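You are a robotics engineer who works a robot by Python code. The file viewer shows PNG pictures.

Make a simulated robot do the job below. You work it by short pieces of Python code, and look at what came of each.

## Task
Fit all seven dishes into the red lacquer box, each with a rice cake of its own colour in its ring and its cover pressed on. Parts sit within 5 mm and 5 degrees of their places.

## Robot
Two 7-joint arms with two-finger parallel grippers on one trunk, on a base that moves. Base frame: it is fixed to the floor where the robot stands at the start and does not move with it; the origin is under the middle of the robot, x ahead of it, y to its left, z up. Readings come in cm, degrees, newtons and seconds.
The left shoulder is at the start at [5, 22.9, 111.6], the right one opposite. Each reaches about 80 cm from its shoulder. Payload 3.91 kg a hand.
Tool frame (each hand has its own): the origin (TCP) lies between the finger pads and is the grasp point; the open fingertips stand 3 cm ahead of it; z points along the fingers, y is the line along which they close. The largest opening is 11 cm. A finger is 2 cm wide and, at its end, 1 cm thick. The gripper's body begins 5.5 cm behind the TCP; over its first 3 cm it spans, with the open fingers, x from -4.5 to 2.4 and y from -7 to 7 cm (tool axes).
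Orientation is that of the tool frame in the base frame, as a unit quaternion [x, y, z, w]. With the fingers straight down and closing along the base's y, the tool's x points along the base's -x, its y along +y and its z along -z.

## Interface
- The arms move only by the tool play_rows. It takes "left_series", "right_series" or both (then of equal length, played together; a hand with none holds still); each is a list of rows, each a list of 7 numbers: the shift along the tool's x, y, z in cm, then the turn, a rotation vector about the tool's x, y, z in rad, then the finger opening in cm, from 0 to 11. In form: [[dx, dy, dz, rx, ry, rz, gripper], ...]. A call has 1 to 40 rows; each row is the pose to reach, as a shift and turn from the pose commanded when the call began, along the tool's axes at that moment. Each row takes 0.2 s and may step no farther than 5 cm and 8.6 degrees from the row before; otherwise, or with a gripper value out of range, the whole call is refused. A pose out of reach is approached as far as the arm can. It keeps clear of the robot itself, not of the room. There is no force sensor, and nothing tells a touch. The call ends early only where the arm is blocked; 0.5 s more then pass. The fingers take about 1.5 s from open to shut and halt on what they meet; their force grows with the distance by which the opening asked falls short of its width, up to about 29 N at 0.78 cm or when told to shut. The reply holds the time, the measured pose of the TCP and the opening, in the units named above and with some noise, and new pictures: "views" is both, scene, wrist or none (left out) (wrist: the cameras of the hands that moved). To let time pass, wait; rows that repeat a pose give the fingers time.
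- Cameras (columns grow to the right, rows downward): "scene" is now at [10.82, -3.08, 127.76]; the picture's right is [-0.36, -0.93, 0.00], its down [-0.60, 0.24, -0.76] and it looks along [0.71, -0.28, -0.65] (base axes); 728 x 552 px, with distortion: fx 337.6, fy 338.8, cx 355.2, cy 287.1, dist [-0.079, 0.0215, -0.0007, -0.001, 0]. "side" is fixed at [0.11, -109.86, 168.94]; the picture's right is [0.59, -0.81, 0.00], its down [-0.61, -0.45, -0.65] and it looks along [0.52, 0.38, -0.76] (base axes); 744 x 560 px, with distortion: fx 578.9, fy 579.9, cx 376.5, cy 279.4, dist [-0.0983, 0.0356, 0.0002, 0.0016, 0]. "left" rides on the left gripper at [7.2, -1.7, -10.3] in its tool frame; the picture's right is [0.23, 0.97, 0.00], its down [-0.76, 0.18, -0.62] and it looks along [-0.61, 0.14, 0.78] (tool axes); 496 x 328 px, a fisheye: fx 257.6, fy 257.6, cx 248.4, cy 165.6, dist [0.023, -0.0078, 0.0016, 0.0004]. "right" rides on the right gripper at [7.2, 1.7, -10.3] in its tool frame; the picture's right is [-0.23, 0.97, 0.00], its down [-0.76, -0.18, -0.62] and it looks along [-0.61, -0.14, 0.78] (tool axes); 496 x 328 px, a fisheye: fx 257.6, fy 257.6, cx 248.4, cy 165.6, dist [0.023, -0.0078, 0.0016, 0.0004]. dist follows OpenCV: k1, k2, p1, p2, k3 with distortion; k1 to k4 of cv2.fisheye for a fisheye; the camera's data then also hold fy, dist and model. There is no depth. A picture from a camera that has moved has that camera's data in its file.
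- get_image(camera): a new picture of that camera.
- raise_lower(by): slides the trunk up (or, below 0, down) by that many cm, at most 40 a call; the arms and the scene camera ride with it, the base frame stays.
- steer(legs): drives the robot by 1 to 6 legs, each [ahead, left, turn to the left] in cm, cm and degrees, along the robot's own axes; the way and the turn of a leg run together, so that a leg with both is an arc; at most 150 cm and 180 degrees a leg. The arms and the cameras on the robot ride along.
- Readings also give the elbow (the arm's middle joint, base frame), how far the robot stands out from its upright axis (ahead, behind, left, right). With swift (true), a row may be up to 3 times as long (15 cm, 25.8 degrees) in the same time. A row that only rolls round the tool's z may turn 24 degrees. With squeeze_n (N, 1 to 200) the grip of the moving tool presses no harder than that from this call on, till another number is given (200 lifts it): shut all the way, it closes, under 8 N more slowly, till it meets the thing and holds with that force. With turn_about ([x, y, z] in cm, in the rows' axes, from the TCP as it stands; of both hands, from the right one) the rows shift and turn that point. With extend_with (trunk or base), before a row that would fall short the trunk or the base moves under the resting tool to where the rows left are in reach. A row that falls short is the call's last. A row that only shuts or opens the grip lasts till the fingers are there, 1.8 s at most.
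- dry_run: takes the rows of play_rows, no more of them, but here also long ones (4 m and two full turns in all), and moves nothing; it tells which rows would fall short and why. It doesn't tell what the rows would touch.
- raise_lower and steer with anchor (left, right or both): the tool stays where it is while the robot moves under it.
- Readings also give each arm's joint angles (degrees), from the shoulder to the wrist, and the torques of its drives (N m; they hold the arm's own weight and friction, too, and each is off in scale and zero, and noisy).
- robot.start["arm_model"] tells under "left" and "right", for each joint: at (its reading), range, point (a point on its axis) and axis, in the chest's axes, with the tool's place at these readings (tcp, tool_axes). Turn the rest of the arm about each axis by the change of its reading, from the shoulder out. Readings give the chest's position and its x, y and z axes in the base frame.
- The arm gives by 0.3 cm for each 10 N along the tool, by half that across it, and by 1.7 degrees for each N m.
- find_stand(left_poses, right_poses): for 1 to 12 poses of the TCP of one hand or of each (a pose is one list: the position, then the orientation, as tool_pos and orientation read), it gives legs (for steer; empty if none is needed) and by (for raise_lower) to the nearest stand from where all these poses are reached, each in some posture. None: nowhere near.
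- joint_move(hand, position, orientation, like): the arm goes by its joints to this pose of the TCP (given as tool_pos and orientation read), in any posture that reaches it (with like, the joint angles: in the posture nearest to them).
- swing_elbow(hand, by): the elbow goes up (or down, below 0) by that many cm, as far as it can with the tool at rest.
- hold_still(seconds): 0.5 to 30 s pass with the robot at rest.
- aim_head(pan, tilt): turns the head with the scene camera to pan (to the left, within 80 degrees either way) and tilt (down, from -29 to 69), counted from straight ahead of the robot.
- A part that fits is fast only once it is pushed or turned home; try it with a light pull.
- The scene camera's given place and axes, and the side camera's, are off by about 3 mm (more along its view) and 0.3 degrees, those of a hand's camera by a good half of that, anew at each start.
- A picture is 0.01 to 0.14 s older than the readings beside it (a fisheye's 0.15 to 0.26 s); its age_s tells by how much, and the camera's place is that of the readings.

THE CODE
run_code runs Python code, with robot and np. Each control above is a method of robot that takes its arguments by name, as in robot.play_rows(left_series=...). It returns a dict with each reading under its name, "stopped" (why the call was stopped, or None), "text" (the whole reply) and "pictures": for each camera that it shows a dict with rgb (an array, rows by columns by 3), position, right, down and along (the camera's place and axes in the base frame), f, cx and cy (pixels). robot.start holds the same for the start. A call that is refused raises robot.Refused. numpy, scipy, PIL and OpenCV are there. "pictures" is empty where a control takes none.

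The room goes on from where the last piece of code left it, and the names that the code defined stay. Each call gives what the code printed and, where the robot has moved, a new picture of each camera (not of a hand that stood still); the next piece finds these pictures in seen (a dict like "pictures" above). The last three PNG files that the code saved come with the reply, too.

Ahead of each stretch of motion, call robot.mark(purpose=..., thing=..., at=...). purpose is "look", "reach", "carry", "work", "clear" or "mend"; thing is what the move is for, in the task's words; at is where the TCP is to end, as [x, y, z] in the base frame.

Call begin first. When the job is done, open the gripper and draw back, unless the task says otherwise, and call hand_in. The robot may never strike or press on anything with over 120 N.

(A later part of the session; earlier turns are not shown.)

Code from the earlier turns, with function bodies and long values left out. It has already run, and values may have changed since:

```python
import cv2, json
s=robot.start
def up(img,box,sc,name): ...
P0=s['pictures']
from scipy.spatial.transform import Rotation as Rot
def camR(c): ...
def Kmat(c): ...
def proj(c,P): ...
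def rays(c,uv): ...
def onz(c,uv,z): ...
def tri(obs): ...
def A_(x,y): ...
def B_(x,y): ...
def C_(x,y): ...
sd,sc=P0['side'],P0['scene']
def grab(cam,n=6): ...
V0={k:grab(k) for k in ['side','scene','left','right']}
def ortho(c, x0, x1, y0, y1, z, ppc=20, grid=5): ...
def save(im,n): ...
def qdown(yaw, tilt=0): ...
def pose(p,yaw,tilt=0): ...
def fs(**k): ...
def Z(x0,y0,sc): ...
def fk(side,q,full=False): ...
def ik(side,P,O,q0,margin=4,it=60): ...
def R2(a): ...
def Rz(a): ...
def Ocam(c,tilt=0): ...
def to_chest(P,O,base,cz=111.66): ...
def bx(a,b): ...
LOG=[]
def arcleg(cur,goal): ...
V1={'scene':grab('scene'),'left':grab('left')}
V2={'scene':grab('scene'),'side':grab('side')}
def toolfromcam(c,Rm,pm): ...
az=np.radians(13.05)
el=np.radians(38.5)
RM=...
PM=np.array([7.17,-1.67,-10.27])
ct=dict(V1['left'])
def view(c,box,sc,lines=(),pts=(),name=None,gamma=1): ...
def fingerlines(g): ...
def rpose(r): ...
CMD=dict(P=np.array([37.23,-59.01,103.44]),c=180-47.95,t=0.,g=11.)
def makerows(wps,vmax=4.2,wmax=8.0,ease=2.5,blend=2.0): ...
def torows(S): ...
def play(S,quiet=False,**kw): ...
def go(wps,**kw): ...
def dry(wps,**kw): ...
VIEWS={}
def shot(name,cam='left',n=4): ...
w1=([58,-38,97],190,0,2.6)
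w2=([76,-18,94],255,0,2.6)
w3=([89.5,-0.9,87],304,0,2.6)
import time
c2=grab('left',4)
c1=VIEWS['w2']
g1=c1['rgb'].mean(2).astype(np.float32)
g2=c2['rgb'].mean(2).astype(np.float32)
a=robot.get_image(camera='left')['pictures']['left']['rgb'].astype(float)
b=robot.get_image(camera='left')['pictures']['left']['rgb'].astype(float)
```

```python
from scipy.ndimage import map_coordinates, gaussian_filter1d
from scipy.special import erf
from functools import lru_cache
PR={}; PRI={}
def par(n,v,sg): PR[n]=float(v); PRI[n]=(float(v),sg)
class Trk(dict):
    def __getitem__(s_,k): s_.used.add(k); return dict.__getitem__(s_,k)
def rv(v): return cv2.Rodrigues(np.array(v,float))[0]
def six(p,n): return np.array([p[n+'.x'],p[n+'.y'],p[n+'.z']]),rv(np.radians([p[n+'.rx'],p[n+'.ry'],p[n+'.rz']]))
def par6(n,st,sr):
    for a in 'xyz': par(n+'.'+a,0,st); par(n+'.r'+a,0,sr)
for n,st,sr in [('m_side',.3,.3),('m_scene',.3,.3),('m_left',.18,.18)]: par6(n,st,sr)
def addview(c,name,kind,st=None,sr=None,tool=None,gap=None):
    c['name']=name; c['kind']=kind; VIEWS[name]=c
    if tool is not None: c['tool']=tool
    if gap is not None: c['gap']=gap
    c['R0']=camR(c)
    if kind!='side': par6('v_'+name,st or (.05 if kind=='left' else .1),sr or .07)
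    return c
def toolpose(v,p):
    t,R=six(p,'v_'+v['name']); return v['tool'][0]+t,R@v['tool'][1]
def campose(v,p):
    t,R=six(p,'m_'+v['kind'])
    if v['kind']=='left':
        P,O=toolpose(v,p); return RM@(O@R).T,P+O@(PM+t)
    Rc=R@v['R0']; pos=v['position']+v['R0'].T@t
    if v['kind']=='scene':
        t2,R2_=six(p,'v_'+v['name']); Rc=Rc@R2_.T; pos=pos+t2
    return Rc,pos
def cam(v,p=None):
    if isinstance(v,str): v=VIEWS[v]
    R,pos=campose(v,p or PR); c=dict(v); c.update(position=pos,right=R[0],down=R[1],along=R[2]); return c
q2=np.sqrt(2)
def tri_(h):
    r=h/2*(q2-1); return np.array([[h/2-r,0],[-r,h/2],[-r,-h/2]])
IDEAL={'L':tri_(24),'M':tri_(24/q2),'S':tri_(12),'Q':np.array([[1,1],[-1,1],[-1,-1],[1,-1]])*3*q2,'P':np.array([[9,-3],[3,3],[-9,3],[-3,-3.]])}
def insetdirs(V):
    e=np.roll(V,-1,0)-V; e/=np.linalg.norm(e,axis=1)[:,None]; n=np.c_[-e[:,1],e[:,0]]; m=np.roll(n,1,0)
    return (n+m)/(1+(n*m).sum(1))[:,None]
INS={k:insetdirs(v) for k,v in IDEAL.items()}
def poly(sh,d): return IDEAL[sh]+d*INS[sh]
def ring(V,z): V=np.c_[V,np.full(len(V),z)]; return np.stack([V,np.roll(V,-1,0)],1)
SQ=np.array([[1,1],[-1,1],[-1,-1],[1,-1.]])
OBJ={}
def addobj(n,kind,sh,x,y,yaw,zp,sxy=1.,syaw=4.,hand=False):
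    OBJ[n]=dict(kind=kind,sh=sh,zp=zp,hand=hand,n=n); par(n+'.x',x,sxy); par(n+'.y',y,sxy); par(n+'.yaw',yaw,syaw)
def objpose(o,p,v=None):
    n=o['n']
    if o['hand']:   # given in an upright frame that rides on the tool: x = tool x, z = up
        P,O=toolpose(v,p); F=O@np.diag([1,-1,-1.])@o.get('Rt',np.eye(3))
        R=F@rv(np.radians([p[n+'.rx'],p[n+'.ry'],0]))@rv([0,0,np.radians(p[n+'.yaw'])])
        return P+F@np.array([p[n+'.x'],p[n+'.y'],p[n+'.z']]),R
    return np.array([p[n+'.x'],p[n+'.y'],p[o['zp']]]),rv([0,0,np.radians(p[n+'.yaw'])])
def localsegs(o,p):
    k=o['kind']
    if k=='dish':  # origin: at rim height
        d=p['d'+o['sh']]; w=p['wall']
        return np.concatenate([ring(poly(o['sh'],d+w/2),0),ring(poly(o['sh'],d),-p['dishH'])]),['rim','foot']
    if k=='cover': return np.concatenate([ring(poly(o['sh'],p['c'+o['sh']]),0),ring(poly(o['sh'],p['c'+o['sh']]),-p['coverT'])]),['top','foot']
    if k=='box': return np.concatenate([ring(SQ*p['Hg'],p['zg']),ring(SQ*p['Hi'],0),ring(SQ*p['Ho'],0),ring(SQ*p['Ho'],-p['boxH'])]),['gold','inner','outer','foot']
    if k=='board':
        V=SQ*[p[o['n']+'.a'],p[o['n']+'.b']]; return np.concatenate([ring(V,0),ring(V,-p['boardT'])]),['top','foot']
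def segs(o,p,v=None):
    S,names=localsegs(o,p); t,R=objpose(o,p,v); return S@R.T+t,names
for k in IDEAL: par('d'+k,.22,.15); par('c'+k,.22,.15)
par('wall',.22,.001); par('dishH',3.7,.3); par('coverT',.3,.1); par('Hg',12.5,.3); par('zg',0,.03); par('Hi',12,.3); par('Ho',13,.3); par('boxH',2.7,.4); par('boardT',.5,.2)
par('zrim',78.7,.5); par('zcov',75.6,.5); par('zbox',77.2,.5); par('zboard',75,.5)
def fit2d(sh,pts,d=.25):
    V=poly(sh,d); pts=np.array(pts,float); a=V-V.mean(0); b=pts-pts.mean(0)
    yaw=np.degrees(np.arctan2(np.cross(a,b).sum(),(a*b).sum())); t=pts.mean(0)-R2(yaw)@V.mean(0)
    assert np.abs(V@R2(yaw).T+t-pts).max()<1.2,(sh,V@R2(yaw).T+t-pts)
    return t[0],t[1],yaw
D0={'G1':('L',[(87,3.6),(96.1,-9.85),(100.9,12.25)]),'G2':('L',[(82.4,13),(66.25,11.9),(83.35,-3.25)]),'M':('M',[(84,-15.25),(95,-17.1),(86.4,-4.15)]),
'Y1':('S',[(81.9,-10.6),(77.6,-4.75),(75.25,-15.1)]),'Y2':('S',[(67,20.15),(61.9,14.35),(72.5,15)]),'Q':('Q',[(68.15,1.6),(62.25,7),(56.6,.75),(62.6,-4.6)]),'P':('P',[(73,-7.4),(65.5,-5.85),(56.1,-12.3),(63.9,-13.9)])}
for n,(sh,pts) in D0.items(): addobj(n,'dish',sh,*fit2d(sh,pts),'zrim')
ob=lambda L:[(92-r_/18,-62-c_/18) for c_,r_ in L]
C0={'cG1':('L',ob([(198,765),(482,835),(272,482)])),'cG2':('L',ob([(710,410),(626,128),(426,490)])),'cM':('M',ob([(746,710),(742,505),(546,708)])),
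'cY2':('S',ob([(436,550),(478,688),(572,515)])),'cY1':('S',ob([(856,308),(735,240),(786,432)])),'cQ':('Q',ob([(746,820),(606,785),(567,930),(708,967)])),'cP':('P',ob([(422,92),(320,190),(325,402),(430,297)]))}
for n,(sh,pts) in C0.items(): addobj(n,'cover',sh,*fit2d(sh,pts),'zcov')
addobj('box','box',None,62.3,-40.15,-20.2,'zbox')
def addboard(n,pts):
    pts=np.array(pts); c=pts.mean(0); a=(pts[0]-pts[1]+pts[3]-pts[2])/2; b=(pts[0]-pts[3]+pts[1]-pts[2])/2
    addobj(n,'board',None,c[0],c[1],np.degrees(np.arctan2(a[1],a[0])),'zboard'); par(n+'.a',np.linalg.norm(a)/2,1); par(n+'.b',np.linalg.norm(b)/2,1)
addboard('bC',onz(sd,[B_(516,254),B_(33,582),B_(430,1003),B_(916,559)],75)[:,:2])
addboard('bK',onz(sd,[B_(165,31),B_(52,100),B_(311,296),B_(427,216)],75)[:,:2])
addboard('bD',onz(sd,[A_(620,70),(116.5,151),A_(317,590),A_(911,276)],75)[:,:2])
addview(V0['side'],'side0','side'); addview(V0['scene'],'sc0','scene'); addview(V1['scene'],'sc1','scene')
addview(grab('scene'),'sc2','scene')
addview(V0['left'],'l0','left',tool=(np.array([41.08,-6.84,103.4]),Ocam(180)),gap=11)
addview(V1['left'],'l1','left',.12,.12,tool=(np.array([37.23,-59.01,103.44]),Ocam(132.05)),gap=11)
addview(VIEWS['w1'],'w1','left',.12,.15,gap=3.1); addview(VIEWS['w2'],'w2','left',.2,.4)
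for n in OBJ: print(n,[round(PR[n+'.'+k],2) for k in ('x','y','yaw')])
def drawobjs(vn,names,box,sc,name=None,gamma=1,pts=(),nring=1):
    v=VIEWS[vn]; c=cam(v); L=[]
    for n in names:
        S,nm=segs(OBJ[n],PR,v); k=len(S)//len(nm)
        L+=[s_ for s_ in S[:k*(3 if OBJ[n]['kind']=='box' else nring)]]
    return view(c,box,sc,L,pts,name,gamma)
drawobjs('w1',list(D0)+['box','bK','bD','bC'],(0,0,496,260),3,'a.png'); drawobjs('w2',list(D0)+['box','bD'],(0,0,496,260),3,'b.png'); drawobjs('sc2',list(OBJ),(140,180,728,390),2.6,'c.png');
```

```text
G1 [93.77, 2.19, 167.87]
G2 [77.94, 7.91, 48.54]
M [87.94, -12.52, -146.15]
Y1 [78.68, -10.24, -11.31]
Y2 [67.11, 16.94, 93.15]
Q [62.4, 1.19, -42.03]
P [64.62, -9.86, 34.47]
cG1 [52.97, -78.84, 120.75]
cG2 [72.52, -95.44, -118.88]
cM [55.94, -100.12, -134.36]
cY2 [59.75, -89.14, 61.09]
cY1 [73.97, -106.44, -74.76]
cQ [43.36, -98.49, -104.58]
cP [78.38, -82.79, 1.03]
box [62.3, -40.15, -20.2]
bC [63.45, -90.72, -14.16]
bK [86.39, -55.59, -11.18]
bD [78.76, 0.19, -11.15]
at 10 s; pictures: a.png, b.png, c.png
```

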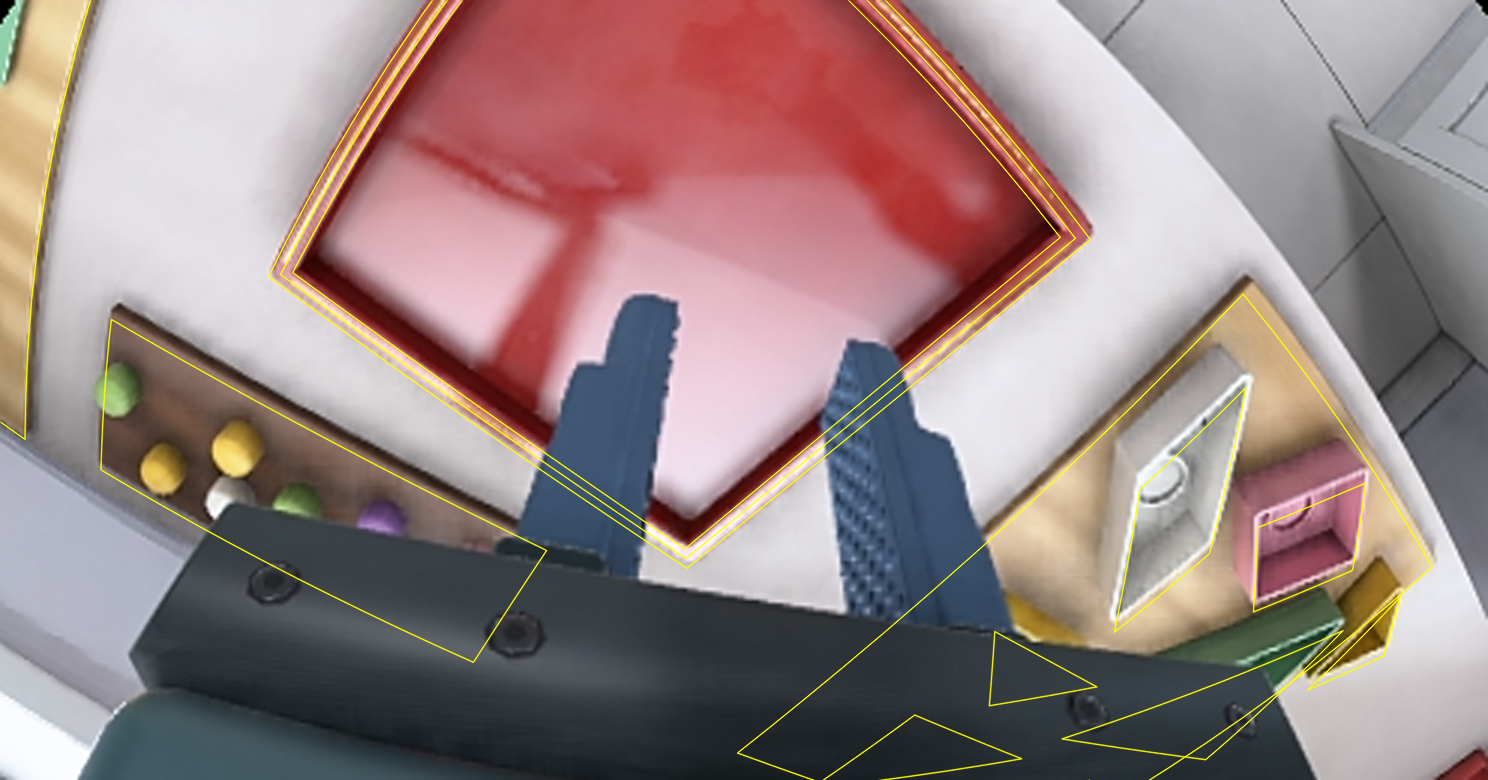

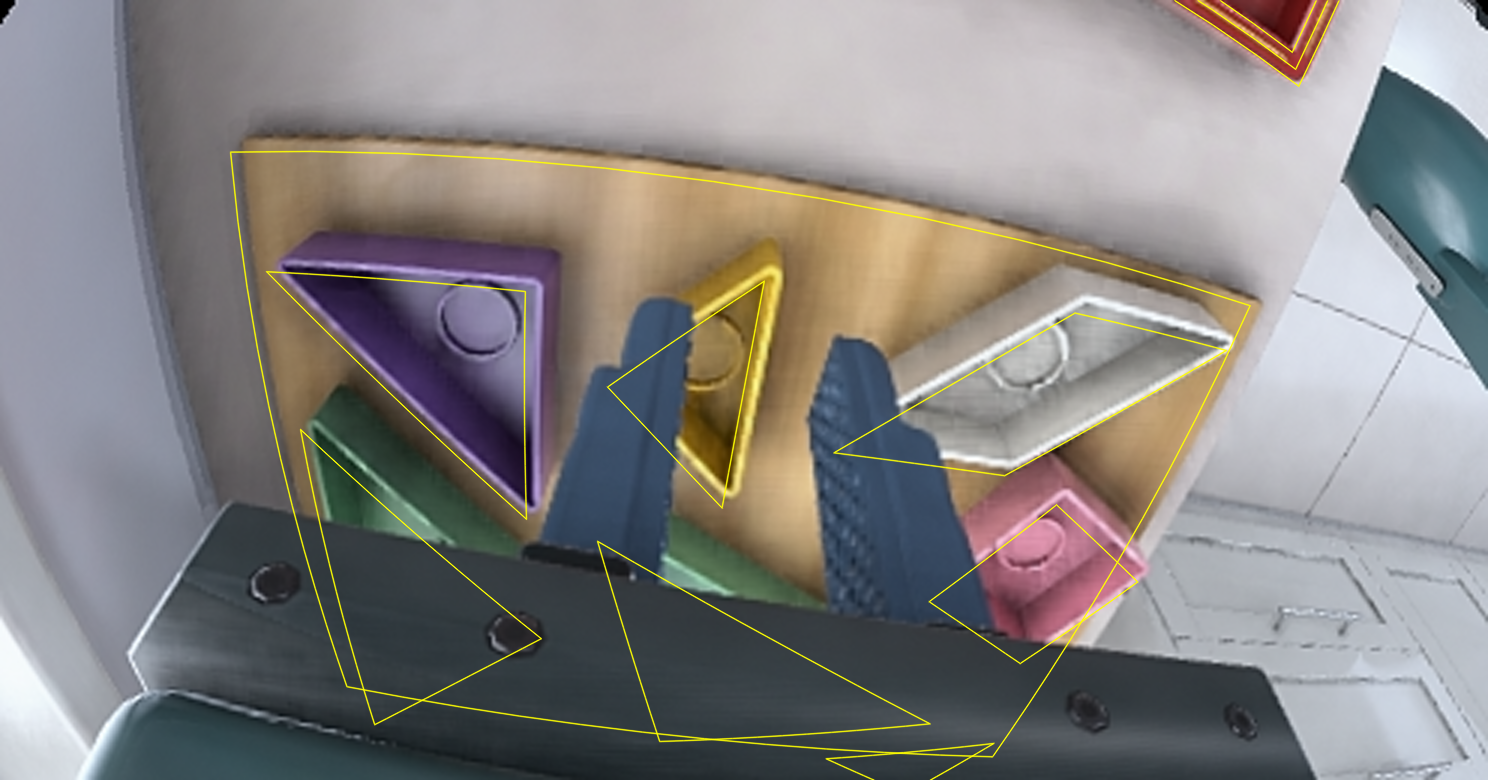

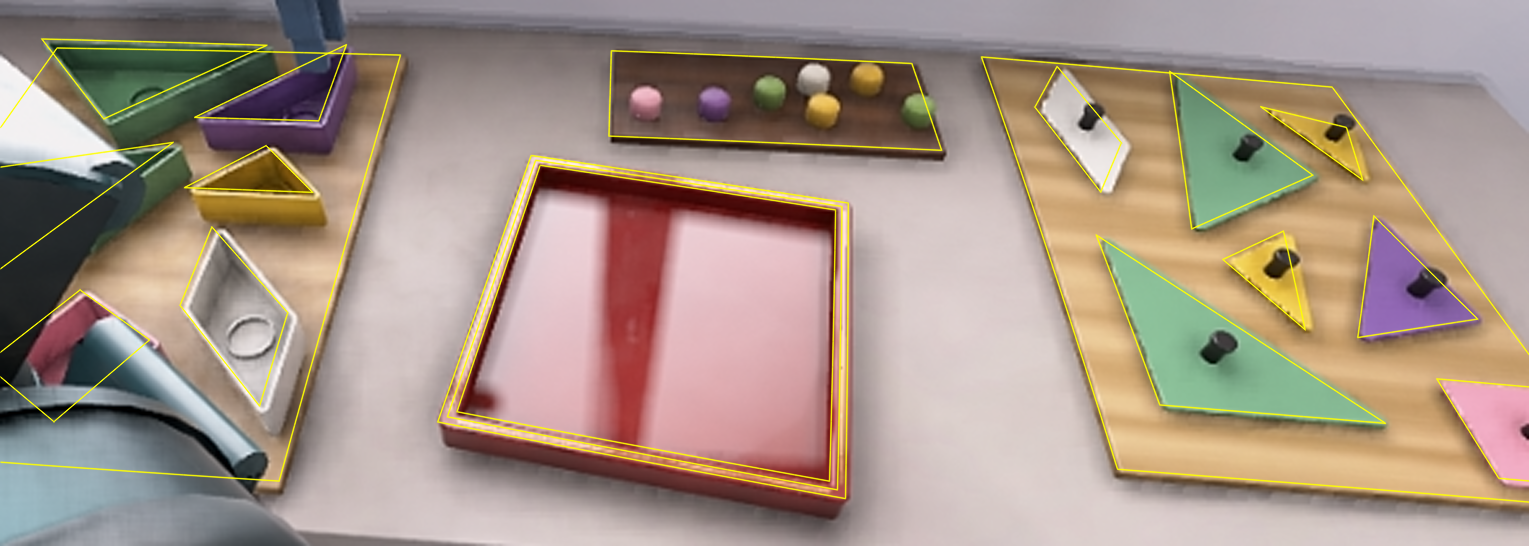

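```python
BODY=np.array([(0,328),(0,250),(40,213),(74,164),(215,188),(427,218),(444,268),(496,275),(496,328)],np.int32)
def wristmask(v):
    m=np.zeros((328,496),np.uint8); cv2.fillPoly(m,[BODY],1)
    c=cam(v); P,O=toolpose(v,PR); g=max(v['gap'],0)
    for sg in(-1,1):
        for z0,z1,t,hw in[(3.05,0.8,1.05,1.05),(1.0,-5.5,1.65,1.15)]:
            pts=np.array([[x,sg*(g/2+y),z] for x in(-hw,hw) for y in(-.05,t) for z in np.linspace(z0,z1,4)])
            cv2.fillConvexPoly(m,cv2.convexHull(proj(c,P+pts@O.T).round().astype(np.int32)),1)
    m[:10,:10]=1;m[:10,-10:]=1
    return cv2.dilate(m,np.ones((5,5),np.uint8))
def robotmask(v):
    h=cv2.cvtColor(np.clip(v['rgb'],0,255).astype(np.uint8),cv2.COLOR_RGB2HSV)
    m=((h[...,0]>84)&(h[...,0]<112)&(h[...,1]>45)).astype(np.uint8)
    m=cv2.morphologyEx(m,cv2.MORPH_OPEN,np.ones((3,3),np.uint8))
    m=cv2.morphologyEx(m,cv2.MORPH_CLOSE,np.ones((15,15),np.uint8))
    for pl in v.get('excl',[]): cv2.fillPoly(m,[np.array(pl,np.int32)],1)
    return cv2.dilate(m,np.ones((7,7),np.uint8))
def solid(o,v):
    t,R=objpose(o,PR,v)
    if o['kind']=='dish': return [(t,R,poly(o['sh'],PR['d'+o['sh']]-.05),-PR['dishH'],0.02)]
    if o['kind']=='cover':
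        k=np.array([[np.cos(a),np.sin(a)] for a in np.arange(8)*np.pi/4])
        return [(t,R,poly(o['sh'],PR['c'+o['sh']]),-PR['coverT'],0),(t,R,k*1.0,0.05,2.5)]
    if o['kind']=='box':
        a,b=PR['Hi'],PR['Ho']; W=np.array([[b,b],[a,b],[a,-b],[b,-b]])
        return [(t,R,W@R2(90*i).T,-PR['boxH'],0) for i in range(4)]
    return []
def hidden(P,C,sol):
    t,R,V,z0,z1=sol; p=(P-t)@R; d=(C-t)@R-p
    e=np.roll(V,-1,0)-V; n=np.c_[-e[:,1],e[:,0],np.zeros(len(V))]; off=(n[:,:2]*V).sum(1)
    n=np.r_[n,[[0,0,1],[0,0,-1]]]; off=np.r_[off,z0,-z1]
    a=p@n.T-off; b=d@n.T
    with np.errstate(divide='ignore',invalid='ignore'): s_=-a/b
    lo=np.where(b>0,s_,-np.inf).max(1); hi=np.where(b<0,s_,np.inf).min(1)
    return np.maximum(lo,0.004)<np.minimum(hi,1)
HUE={'G':(50,82),'M':(122,150),'Y':(15,32),'Q':(150,180)}
def findedge(x,prof,typ,w,R):
    dx=x[1]-x[0]; ok=np.abs(x)<=R
    if typ in('rim','gold'):
        L=prof.mean(1) if typ=='rim' else prof[:,1]-.6*prof[:,2]
        Ls=gaussian_filter1d(L,max(.3,w/5)/dx); h=w/2+1.2
        sc_=Ls-np.maximum(np.interp(x-h,x,Ls),np.interp(x+h,x,Ls))
        sc2=np.where(ok,sc_*np.exp(-.5*(x/(1.2*R))**2),-9); i=np.argmax(sc2)
        if sc_[i]<4 or abs(x[i])>R-dx: return None
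        offs=x[i]+np.arange(-1,1.01,.1); win=np.abs(x-x[i])<w/2+2.0; xs=x[win]; best=[]
        st=lambda u:.5*(1+erf(u/(.62*1.414)))
        for o_ in offs:
            B=np.c_[np.ones(len(xs)),st(xs-o_+w/2),st(xs-o_-w/2)]
            best.append(((B@np.linalg.solve(B.T@B+1e-9*np.eye(3),B.T@L[win])-L[win])**2).sum())
        j=int(np.argmin(best))
        if j in(0,len(offs)-1): return None
        a,b,c=best[j-1:j+2]; return offs[j]+.1*.5*(a-c)/(a-2*b+c+1e-12),sc_[i]
    G=gaussian_filter1d(prof,.6/dx,axis=0,order=1)/dx
    g=np.linalg.norm(G,axis=1) if typ=='step' else (G.mean(1)*1.7 if typ=='up' else -G.mean(1)*1.7)
    i=np.argmax(np.where(ok,g*np.exp(-.5*(x/(1.2*R))**2),-9))
    lo=max(i-3,1); i=lo+np.argmax(g[lo:min(i+4,len(g)-1)])
    if g[i]<9 or abs(x[i])>R-dx or g[i]<g[i-1] or g[i]<g[i+1]: return None
    a,b,c=g[i-1:i+2]; return x[i]+dx*.5*(a-c)/(a-2*b+c-1e-12),g[i]
BLK={}
def match(vn,on,R=3.,others=None,use=None):
    v=VIEWS[vn]; o=OBJ[on]; c=cam(v); C=c['position']; Rc=camR(c)
    if v.get('mask') is None: v['mask']=wristmask(v) if v['kind']=='left' else robotmask(v)
    H,W=v['mask'].shape; img=v['rgb'].astype(np.float32)
    S,names=segs(o,PR,v); k=len(S)//len(names); ids=[];uvs=[];sg=[]
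    sols=[s_ for n in (others if others is not None else v['objs']) if n!=on for s_ in solid(OBJ[n],v)]
    for i,(A,B) in enumerate(S):
        nm=names[i//k]
        if use and nm not in use: continue
        e=B-A; Ln=np.linalg.norm(e); e=e/Ln; out=np.cross(e,[0,0,1.]); mid=(A+B)/2
        fc=(C-mid)@out/np.linalg.norm(C-mid); facing=fc>0; sig=.3; wd=0
        if o['kind']=='dish':
            if nm=='foot':
                if fc<.2 or v['kind']!='left': continue
                typ='step'; sig=1.2
            else: typ='rim'; wd=PR['wall']
        elif o['kind']=='box':
            if nm=='gold':
                if v['kind']!='left': continue
                typ='gold'; wd=.2
            elif nm=='inner':
                if fc>-.15: continue
                typ='up'; sig=.5
            elif nm=='outer':
                if fc>-.03: continue
                typ='step'; sig=.7
            else:
                if fc<.2: continue
                typ='up'; sig=.9
        else:
            if nm=='top':
                typ='step' if not facing else 'down'; sig=.4 if not facing else .8
                if o['kind']=='board' and facing and v['kind']!='left': continue
            else:
                if o['kind']=='cover' or fc<.2: continue
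                typ='up'; sig=.9
        mg=.9 if o['kind']!='box' else 1.2
        if o['kind']=='dish': mg=1.0
        ts=np.linspace(mg,Ln-mg,max(8,int(Ln*12))); Pw=A+ts[:,None]*e
        q=(Pw-C)@Rc.T; front=q[:,2]/np.linalg.norm(q,axis=1)>(.25 if v['kind']=='left' else .55)
        if front.sum()<3: continue
        ts=ts[front]; uv=proj(c,Pw[front]); al=np.r_[0,np.cumsum(np.linalg.norm(np.diff(uv,axis=0),axis=1))]
        CH=7; nch=int(al[-1]/CH)
        if nch<1: continue
        tsub=np.interp(np.linspace(0,al[-1],nch*CH),al,ts); Pw=A+tsub[:,None]*e
        uv=proj(c,Pw); tg=proj(c,Pw+.05*e)-uv; tg/=np.linalg.norm(tg,axis=1)[:,None]; nr=np.c_[-tg[:,1],tg[:,0]]
        dw=((proj(c,Pw+.05*out)-uv)*nr).sum(1)/.05; nr*=np.sign(dw)[:,None]; dw=np.abs(dw)
        good=(uv[:,0]>4)&(uv[:,0]<W-5)&(uv[:,1]>4)&(uv[:,1]<H-5)
        ui=np.clip(uv.round().astype(int),0,[W-1,H-1]); good&=v['mask'][ui[:,1],ui[:,0]]==0
        for s_ in sols: good&=~hidden(Pw,C,s_)
        if o['kind']=='cover': good&=~hidden(Pw,C,solid(o,v)[1])
        for j in range(nch):
            sl=slice(j*CH,j*CH+CH)
            if not good[sl].all(): continue
            w=max(wd*dw[sl].mean(),.8); x=np.arange(-R-w/2-3.5,R+w/2+3.51,.25)
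            pp=(uv[sl,None,:]+nr[sl,None,:]*x[None,:,None]).astype(np.float32)
            prof=cv2.remap(img,pp[...,0],pp[...,1],cv2.INTER_CUBIC,borderMode=cv2.BORDER_REPLICATE).mean(0)
            f=findedge(x,prof,typ,w,R)
            if f is None: continue
            m=j*CH+CH//2; ids.append(i); uvs.append(uv[m]+nr[m]*f[0]); sg.append(sig*(1.5 if f[1]<12 else 1))
    if len(ids)==0: BLK.pop((vn,on),None); return 0
    uvs=np.array(uvs); ids=np.array(ids); sg=np.array(sg)
    cnt=np.bincount(ids)[ids]; infl=np.sqrt(np.maximum(1,cnt/4))   # errors along one edge are not independent
    BLK[(vn,on)]=dict(ids=ids,uv=uvs,ray=rays(c,uvs)@Rc.T,sig=sg,infl=infl); return len(ids)
def resid(key,p):
    b=BLK[key]; v=VIEWS[key[0]]; Rc,C=campose(v,p)
    if 'fn' in b: return b['fn'](p,v,Rc,C)
    S,_=segs(OBJ[key[1]],p,v); S=(S-C)@Rc.T; n=np.cross(S[:,0],S[:,1]); n/=np.linalg.norm(n,axis=1)[:,None]
    return v['f']*(n[b['ids']]*b['ray']).sum(1)
COV={}
def solve(keys=None,free=None,it=3,scale=1.5):
    keys=[k for k in (keys if keys is not None else list(BLK)) if k in BLK]; dep={}
    for k in keys:
        t=Trk(PR); t.used=set(); resid(k,t); dep[k]=[n for n in t.used if (free is None or free(n)) and PRI[n][1]>0.002]
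    names=sorted({n for k in keys for n in dep[k]}); ix={n:i for i,n in enumerate(names)}
    for _ in range(it):
        Hs=np.diag([1/PRI[n][1]**2 for n in names]); g=np.array([(PR[n]-PRI[n][0])/PRI[n][1]**2 for n in names]); lin=[]
        for k in keys:
            b=BLK[k]; r0=resid(k,PR); J=np.zeros((len(r0),len(dep[k])))
            for j,n in enumerate(dep[k]):
                o_=PR[n]; PR[n]=o_+1e-3; J[:,j]=(resid(k,PR)-r0)/1e-3; PR[n]=o_
            lin.append((b,r0,J,np.array([ix[n] for n in dep[k]],int)))
        dx=np.zeros(len(names))
        for sc_ in (scale*3,scale*2,scale,scale,scale):
            Hh=Hs.copy(); gg=g.copy()
            for b,r0,J,ii in lin:
                z=(r0+J@dx[ii])/b['sig']; w=1/(1+(z/sc_)**2)/(b['sig']*b['infl'])**2
                Hh[np.ix_(ii,ii)]+=J.T@(J*w[:,None]); gg[ii]+=J.T@(w*r0)
            dx=-np.linalg.solve(Hh,gg)
        for n,d in zip(names,dx): PR[n]+=d
        if np.abs(dx).max()<.02: break
    for n,sd_ in zip(names,np.sqrt(np.diag(np.linalg.inv(Hh)))): COV[n]=sd_
def report(pref):
    for p_ in pref: print('  '.join('%s=%.2f(%.2f)'%(n,PR[n],COV.get(n,np.nan)) for n in PR if n==p_ or n.startswith(p_+'.')))
def rms(vn): return {k[1]:(len(BLK[k]['sig']),round(float(np.median(np.abs(resid(k,PR)))),2)) for k in BLK if k[0]==vn}
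def show(vn,box,sc,name=None,gamma=1,nring=1):
    pts=[]
    for k in BLK:
        if k[0]==vn:
            r=resid(k,PR)
            if len(r)==len(BLK[k]['uv']): pts+=[(u,(0,0,255) if abs(e)<2*s_ else (255,0,0)) for u,e,s_ in zip(BLK[k]['uv'],r,BLK[k]['sig'])]
    return drawobjs(vn,VIEWS[vn]['objs'],box,sc,name,gamma,pts,nring)
DI=list(D0); CO=list(C0); BO=['bC','bK','bD']
VIEWS['side0']['objs']=DI+CO+BO+['box']; VIEWS['side0']['excl']=[[(0,0),(110,100),(140,170),(160,260),(0,400)]]
VIEWS['sc0']['objs']=DI+['box','bK','bD','bC','cP','cQ','cG1']; VIEWS['sc0']['excl']=[[(210,200),(355,200),(355,300),(330,300),(330,252),(250,264),(250,322),(235,322),(212,265)],[(560,200),(680,200),(625,280),(590,240),(555,300),(535,295)]]
VIEWS['sc1']['objs']=['box','bK','bC','cG1','cY2']; VIEWS['sc1']['excl']=VIEWS['sc0']['excl']
VIEWS['sc2']['objs']=['G1','M','Y1','P','box']+CO+BO; VIEWS['sc2']['excl']=[[(0,170),(140,190),(198,245),(160,295),(200,305),(248,355),(240,375),(0,400)],[(240,170),(275,170),(275,210),(250,210)]]
VIEWS['l0']['objs']=['P','Q','Y2','G2','box','bD']; VIEWS['l1']['objs']=['box','bC','cG1','bK']
VIEWS['w1']['objs']=['P','Q','G2','box']+BO; VIEWS['w2']['objs']=['G1','M','Y1','P','Q','box','bD']
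t0=time.time()
for R in (7,3,2):
    for vn,v in VIEWS.items():
        for on in v['objs']: match(vn,on,R if v['kind']=='left' else min(R,3))
    solve(it=2); print(R,time.time()-t0)
report(['m_side','m_scene','m_left','v_w1','v_w2','v_l0','v_l1','box']+DI)
print({n:round(PR[n],2) for n in PR if '.' not in n})
for vn in VIEWS: print(vn,rms(vn))
show('w1',(0,0,496,260),3,'a.png'); show('w2',(0,0,496,260),3,'b.png'); show('sc2',(140,180,728,390),2.6,'c.png');
```

```text
7 3.869072675704956
3 7.67871618270874
2 11.956789016723633
m_side.x=0.05(0.19)  m_side.rx=0.16(0.07)  m_side.y=0.01(0.18)  m_side.ry=0.04(0.08)  m_side.z=0.10(0.20)  m_side.rz=0.13(0.08)
m_scene.x=-0.09(0.11)  m_scene.rx=0.36(0.07)  m_scene.y=-0.24(0.14)  m_scene.ry=0.08(0.08)  m_scene.z=-0.13(0.12)  m_scene.rz=0.15(0.08)
m_left.x=-0.08(0.09)  m_left.rx=0.08(0.07)  m_left.y=0.11(0.09)  m_left.ry=-0.17(0.09)  m_left.z=-0.01(0.13)  m_left.rz=-0.01(0.09)
v_w1.x=-0.03(0.07)  v_w1.rx=0.14(0.07)  v_w1.y=-0.03(0.07)  v_w1.ry=-0.02(0.11)  v_w1.z=-0.10(0.06)  v_w1.rz=-0.06(0.07)
v_w2.x=-0.02(0.13)  v_w2.rx=0.30(0.17)  v_w2.y=-0.02(0.12)  v_w2.ry=0.02(0.14)  v_w2.z=-0.16(0.07)  v_w2.rz=-0.27(0.10)
v_l0.x=0.00(0.05)  v_l0.rx=-0.07(0.06)  v_l0.y=0.02(0.05)  v_l0.ry=-0.01(0.06)  v_l0.z=0.04(0.05)  v_l0.rz=0.02(0.06)
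v_l1.x=-0.02(0.09)  v_l1.rx=0.07(0.09)  v_l1.y=-0.09(0.09)  v_l1.ry=-0.04(0.09)  v_l1.z=-0.06(0.08)  v_l1.rz=-0.01(0.08)
box.x=62.25(0.10)  box.y=-39.98(0.09)  box.yaw=-19.96(0.11)
G1.x=93.16(0.14)  G1.y=2.02(0.14)  G1.yaw=168.14(0.28)
G2.x=77.40(0.13)  G2.y=7.53(0.12)  G2.yaw=48.42(0.31)
M.x=87.49(0.13)  M.y=-12.51(0.12)  M.yaw=-146.81(0.26)
Y1.x=78.21(0.11)  Y1.y=-10.45(0.11)  Y1.yaw=-11.86(0.32)
Y2.x=66.66(0.14)  Y2.y=16.67(0.12)  Y2.yaw=93.26(0.58)
Q.x=62.00(0.11)  Q.y=0.99(0.10)  Q.yaw=-41.80(0.34)
P.x=64.20(0.10)  P.y=-10.06(0.10)  P.yaw=33.19(0.15)
{'dL': np.float64(0.12), 'cL': np.float64(0.16), 'dM': np.float64(0.12), 'cM': np.float64(0.16), 'dS': np.float64(0.12), 'cS': np.float64(0.12), 'dQ': np.float64(0.13), 'cQ': np.float64(0.1), 'dP': np.float64(0.12), 'cP': np.float64(0.09), 'wall': 0.22, 'dishH': np.float64(3.15), 'coverT': np.float64(0.3), 'Hg': np.float64(12.63), 'zg': np.float64(0.0), 'Hi': np.float64(12.19), 'Ho': np.float64(12.25), 'boxH': np.float64(3.96), 'boardT': np.float64(0.87), 'zrim': np.float64(78.42), 'zcov': np.float64(75.68), 'zbox': np.float64(76.97), 'zboard': np.float64(74.94)}
w1 {'P': (30, 0.1), 'Q': (19, 0.08), 'G2': (10, 0.39), 'box': (126, 0.19), 'bC': (38, 0.53), 'bK': (48, 0.06), 'bD': (52, 0.3)}
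w2 {'G1': (11, 0.11), 'M': (40, 0.08), 'Y1': (18, 0.04), 'P': (35, 0.11), 'Q': (10, 0.06), 'box': (5, 0.13), 'bD': (117, 0.19)}
side0 {'G1': (16, 0.07), 'G2': (20, 0.07), 'M': (14, 0.04), 'Y1': (8, 0.05), 'Y2': (6, 0.08), 'Q': (10, 0.07), 'P': (12, 0.04), 'cG1': (32, 0.19), 'cG2': (31, 0.08), 'cM': (23, 0.1), 'cY2': (11, 0.03), 'cY1': (11, 0.2), 'cQ': (19, 0.09), 'cP': (18, 0.05), 'bC': (73, 0.16), 'bK': (38, 0.15), 'bD': (41, 0.13), 'box': (59, 0.14)}
sc0 {'G1': (5, 0.09), 'G2': (12, 0.03), 'Y1': (7, 0.03), 'Y2': (10, 0.06), 'Q': (8, 0.05), 'P': (13, 0.06), 'box': (50, 0.57), 'bK': (31, 0.08), 'bD': (52, 0.3), 'bC': (36, 0.09), 'cP': (7, 0.07), 'cQ': (8, 0.11), 'cG1': (13, 0.06)}
sc1 {'box': (93, 0.22), 'bK': (52, 0.1), 'bC': (43, 0.14), 'cG1': (20, 0.08), 'cY2': (6, 0.22)}
sc2 {'G1': (21, 0.07), 'M': (10, 0.07), 'Y1': (11, 0.04), 'P': (17, 0.03), 'box': (99, 0.37), 'cG1': (37, 0.15), 'cG2': (20, 0.11), 'cM': (14, 0.1), 'cY2': (8, 0.11), 'cY1': (10, 0.18), 'cQ': (7, 0.26), 'cP': (11, 0.14), 'bC': (73, 0.21), 'bK': (34, 0.08), 'bD': (24, 0.23)}
l0 {'P': (16, 0.17), 'Q': (20, 0.1), 'Y2': (6, 0.05), 'G2': (3, 0.18), 'box': (70, 0.26), 'bD': (47, 0.2)}
l1 {'box': (105, 0.17), 'bC': (34, 0.2), 'cG1': (17, 0.12), 'bK': (10, 0.07)}
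at 10 s; pictures: a.png, b.png, c.png
```

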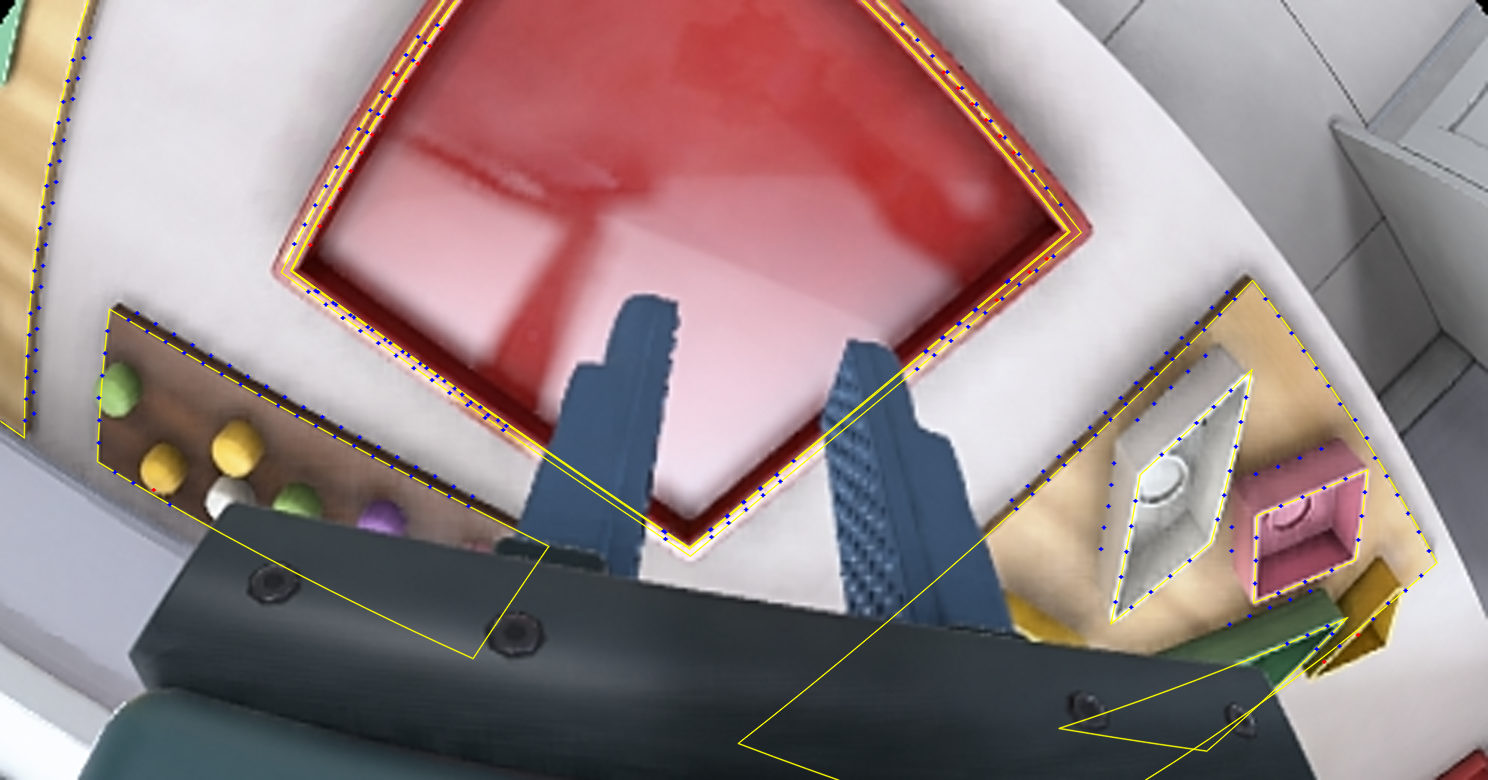

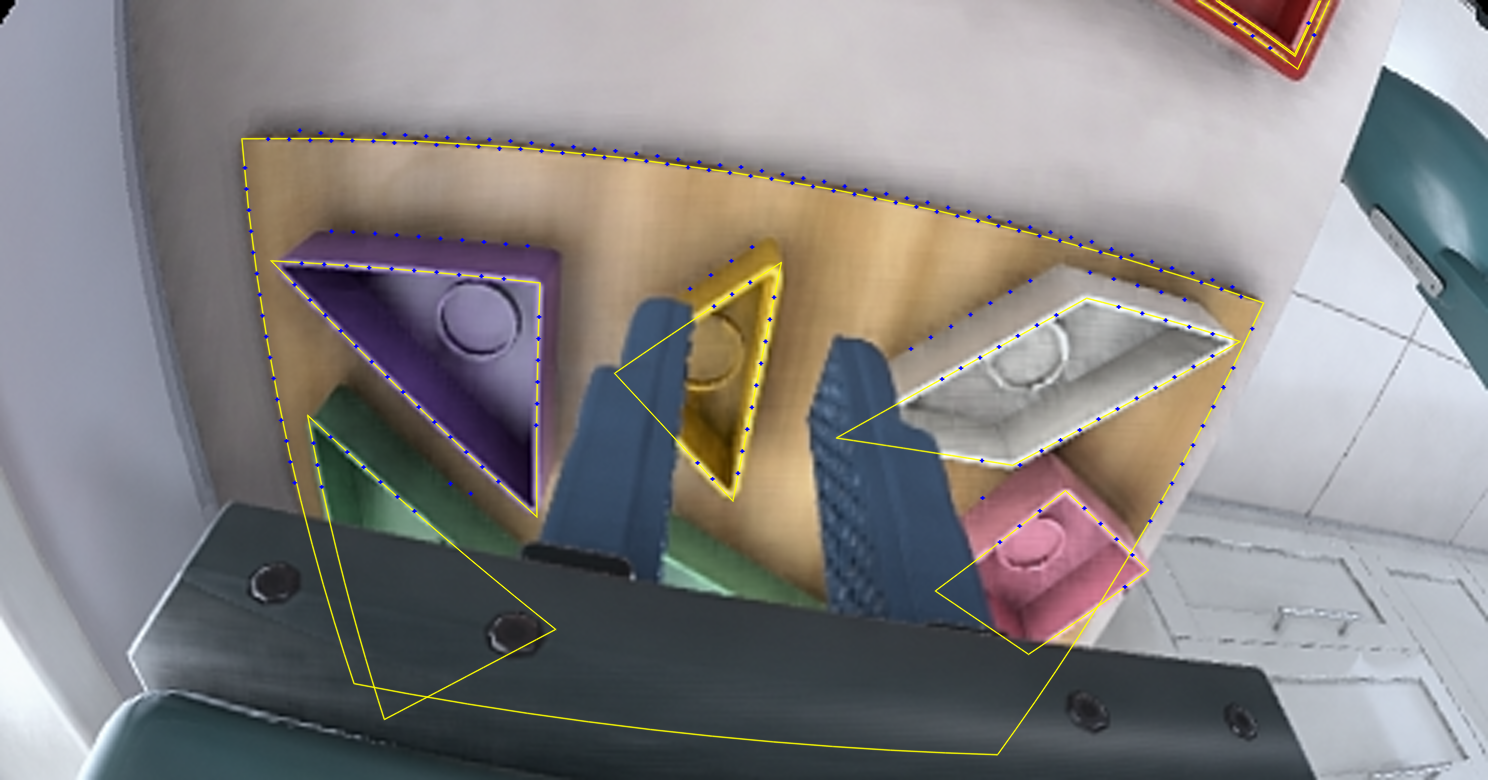

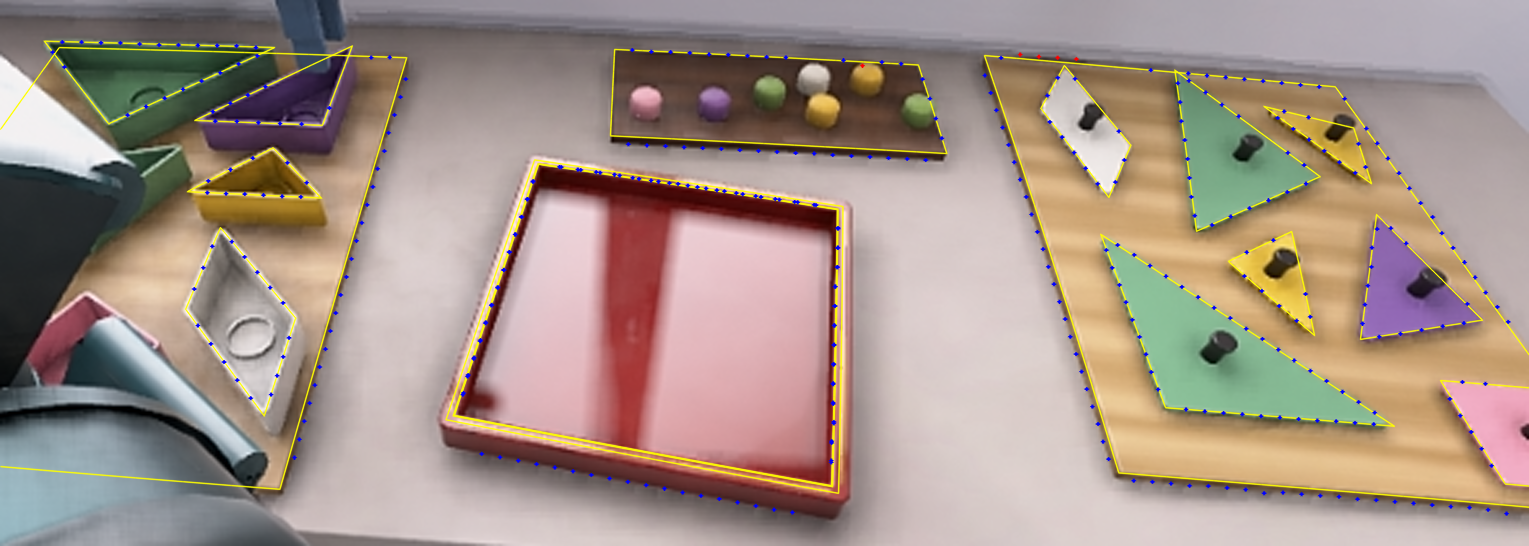

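```python
par('Ho',13.15,.15); par('boxH',2.8,.3)
def refit(vns=None,R=2,free=None,keys=None,it=2):
    for vn in (vns or VIEWS):
        v=VIEWS[vn]
        if v.get('frozen'): continue
        for on in v['objs']: match(vn,on,R)
    solve(keys,free,it)
refit(); report(['box','G1']); print({n:round(float(PR[n]),2) for n in PR if '.' not in n})
_mk=makerows
def makerows(wps,soft=1,**kw):
    S=_mk(wps,**kw)
    if soft and len(S)>=2:   # let the last bit of the way die out, so that pictures are sharp and current
        a=S[-2]; b=S[-1]; S=np.r_[S[:-1],[a+.88*(b-a)],[b]]
        if soft>1: S=np.r_[S,[b]]
    return S
def pinch_local(sh,edge,t):
    V=poly(sh,PR['d'+sh]+PR['wall']/2); A=V[edge]; B=V[(edge+1)%len(V)]; e=(B-A)/np.linalg.norm(B-A)
    return (A+t*e if t>=0 else B+t*e),np.degrees(np.arctan2(e[1],e[0]))
def near(a,ref,m=360): return ref+(a-ref+m/2)%m-m/2
def pinch_world(n,edge,t,cref,pose_=None):
    x,y,yaw=pose_ if pose_ is not None else [PR[n+'.'+k] for k in('x','y','yaw')]
    p,a=pinch_local(OBJ[n]['sh'],edge,t); return np.array([x,y])+R2(yaw)@p,near(a+yaw,cref,180)
def wshot(name,objs,st=.05,sr=.07):
    c=shot(name); addview(c,name,'left',st,sr); c['objs']=list(objs); return c
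p,c=pinch_world('G1',0,5.4,304); print(p,c)
robot.mark(purpose='reach',thing='large green dish',at=[p[0],p[1],79.3])
go([([p[0]-2,p[1]-2.5,87.5],c-6,0,2.0),([p[0],p[1],83.3],c,0,2.0)],vmax=[4.2,3],soft=2)
wshot('g1h',['G1','G2','M','Y1','bD'])
refit(['g1h'],4); refit(['g1h'],2); report(['m_left','v_g1h','G1','G2','zrim','dL']); print(rms('g1h'))
show('g1h',(0,0,496,260),3,'a.png');
```

```text
box.x=62.23(0.10)  box.y=-39.99(0.09)  box.yaw=-19.96(0.11)
G1.x=93.18(0.14)  G1.y=2.05(0.14)  G1.yaw=168.14(0.28)
{'dL': 0.12, 'cL': 0.16, 'dM': 0.12, 'cM': 0.16, 'dS': 0.12, 'cS': 0.12, 'dQ': 0.13, 'cQ': 0.1, 'dP': 0.12, 'cP': 0.09, 'wall': 0.22, 'dishH': 3.16, 'coverT': 0.3, 'Hg': 12.61, 'zg': -0.01, 'Hi': 12.16, 'Ho': 13.11, 'boxH': 2.8, 'boardT': 0.87, 'zrim': 78.41, 'zcov': 75.67, 'zbox': 77.03, 'zboard': 74.94}
[89.569 -1.091] 303.14253269856545
t 12.1 P [89.74 -1.2  83.01] err [ 0.171 -0.109 -0.29 ] rot [-0.092  0.311  0.14 ] gap 2.03 q [80.2, 83.7, -100.7, 52.1, -77.9, 73.5, -42.2] elb 110.41 cz 111.53
m_left.x=-0.16(0.06)  m_left.rx=0.09(0.06)  m_left.y=0.04(0.06)  m_left.ry=-0.13(0.08)  m_left.z=-0.02(0.13)  m_left.rz=-0.02(0.08)
v_g1h.x=-0.01(0.05)  v_g1h.rx=0.03(0.06)  v_g1h.y=0.02(0.05)  v_g1h.ry=-0.01(0.06)  v_g1h.z=0.04(0.04)  v_g1h.rz=0.04(0.06)
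G1.x=93.28(0.07)  G1.y=1.94(0.07)  G1.yaw=168.19(0.26)
G2.x=77.48(0.06)  G2.y=7.48(0.05)  G2.yaw=48.40(0.18)
zrim=78.34(0.13)
dL=0.13(0.01)
{'G2': (9, 0.13), 'M': (33, 0.11), 'Y1': (36, 0.1), 'bD': (50, 0.13)}
at 12 s; pictures: scene, left, side, a.png
```

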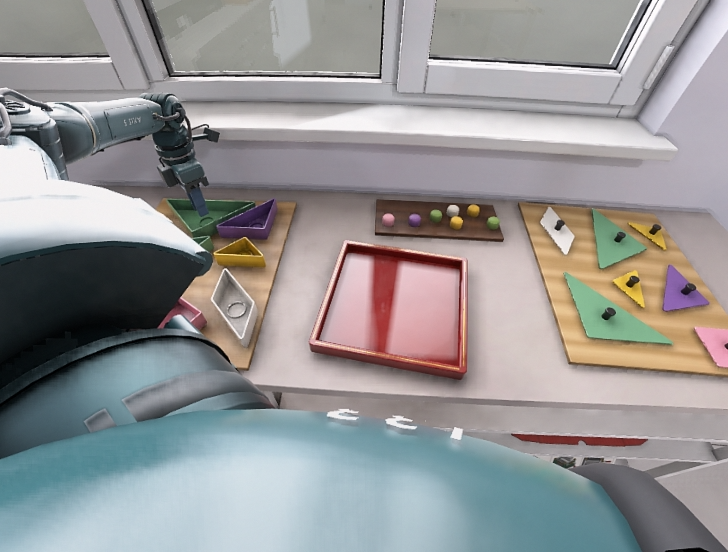

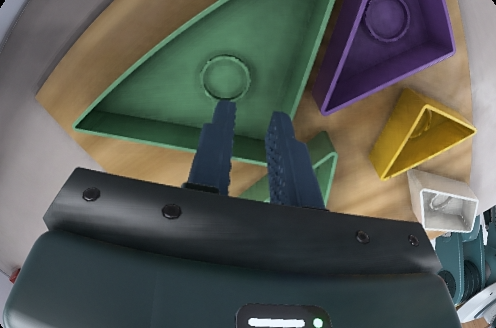

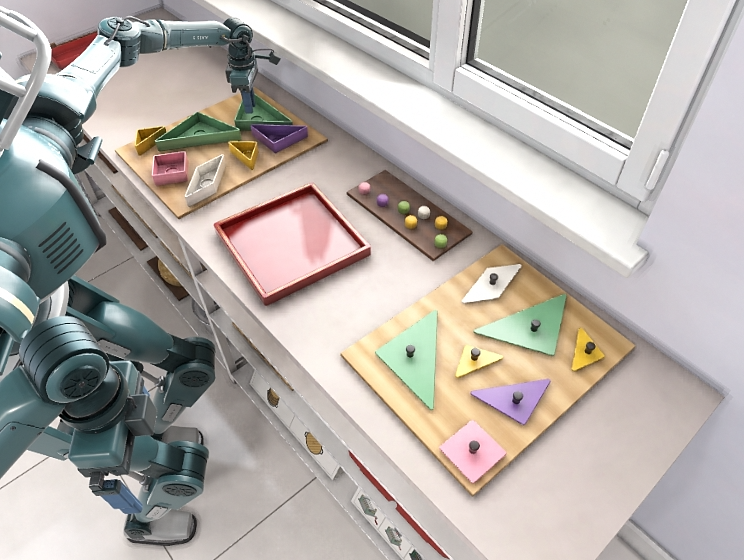

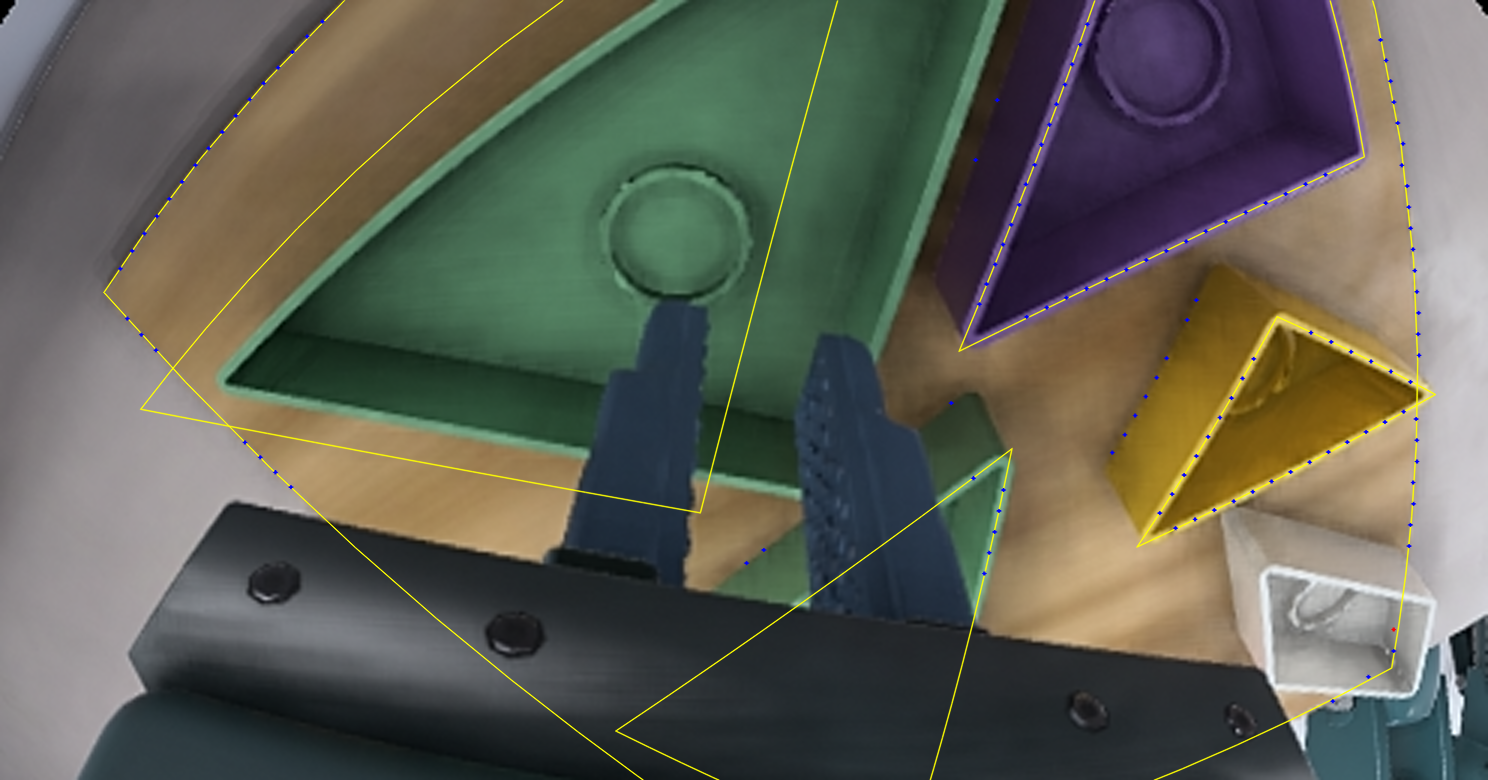

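```python
sdn=addview(grab('side'),'side1','side'); scn=addview(grab('scene'),'sc3','scene')
d=np.abs(sdn['rgb']-VIEWS['side0']['rgb']).mean(2)
save(np.hstack([view(VIEWS['side0'],(200,60,340,170),5),view(sdn,(200,60,340,170),5)]),'b.png')
save(np.clip(d*5,0,255),'c.png')
cg=cam('g1h'); f3=lambda x,y:((x+.5)/3-.5,(y+.5)/3-.5)
pp=onz(cg,[f3(225,382),f3(790,493),f3(875,350),f3(995,5)],PR['zrim'])[:,:2]; print(pp)
def relaunch(old,new,x,y,yaw,**kw): o=OBJ[old]; addobj(new,o['kind'],o['sh'],x,y,yaw,kw.pop('zp',o['zp']),**kw)
def hitline(a,b,c,d):
    t=np.linalg.solve(np.c_[b-a,c-d],c-a); return a+t[0]*(b-a)
apex=hitline(pp[0],pp[1],pp[2],pp[3]); e=pp[3]-pp[2]; yaw=np.degrees(np.arctan2(e[1],e[0]))-135
o=apex-R2(yaw)@poly('L',.24)[0]; print(apex,o,yaw%360)
relaunch('G1','G1b',o[0],o[1],yaw%360)
VIEWS['g1h']['objs']=['G1b','G2','M','Y1','P','bD']
sdn['objs']=[]; scn['objs']=['G1b','M','Y1','P','box']+CO+BO; scn['excl']=[[(0,170),(140,190),(212,250),(205,275),(160,295),(200,305),(248,355),(240,375),(0,400)],[(160,170),(212,170),(212,222),(195,222)]]
refit(['g1h','sc3'],4); refit(['g1h','sc3'],2); report(['m_left','G1','G1b','M','zrim','dL']); print(rms('g1h'))
show('g1h',(0,0,496,260),3,'a.png');
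```

```text
[[98.257  9.17 ]
 [85.618  1.247]
 [87.316 -2.775]
 [91.532 -9.23 ]]
[84.959  0.834] [91.507 -0.54 ] 168.1493967145522
m_left.x=-0.17(0.06)  m_left.rx=0.10(0.05)  m_left.y=0.05(0.06)  m_left.ry=-0.12(0.08)  m_left.z=-0.03(0.13)  m_left.rz=-0.03(0.08)
G1.x=93.28(0.07)  G1.y=1.93(0.07)  G1.yaw=168.17(0.25)
G1b.x=91.56(0.06)  G1b.y=-0.62(0.06)  G1b.yaw=168.18(0.16)
M.x=87.61(0.06)  M.y=-12.61(0.06)  M.yaw=-146.85(0.17)
zrim=78.34(0.13)
dL=0.13(0.01)
{'G2': (9, 0.12), 'M': (33, 0.11), 'Y1': (36, 0.12), 'bD': (52, 0.11), 'G1b': (47, 0.15), 'P': (22, 0.08)}
at 12 s; pictures: b.png, c.png, a.png
```

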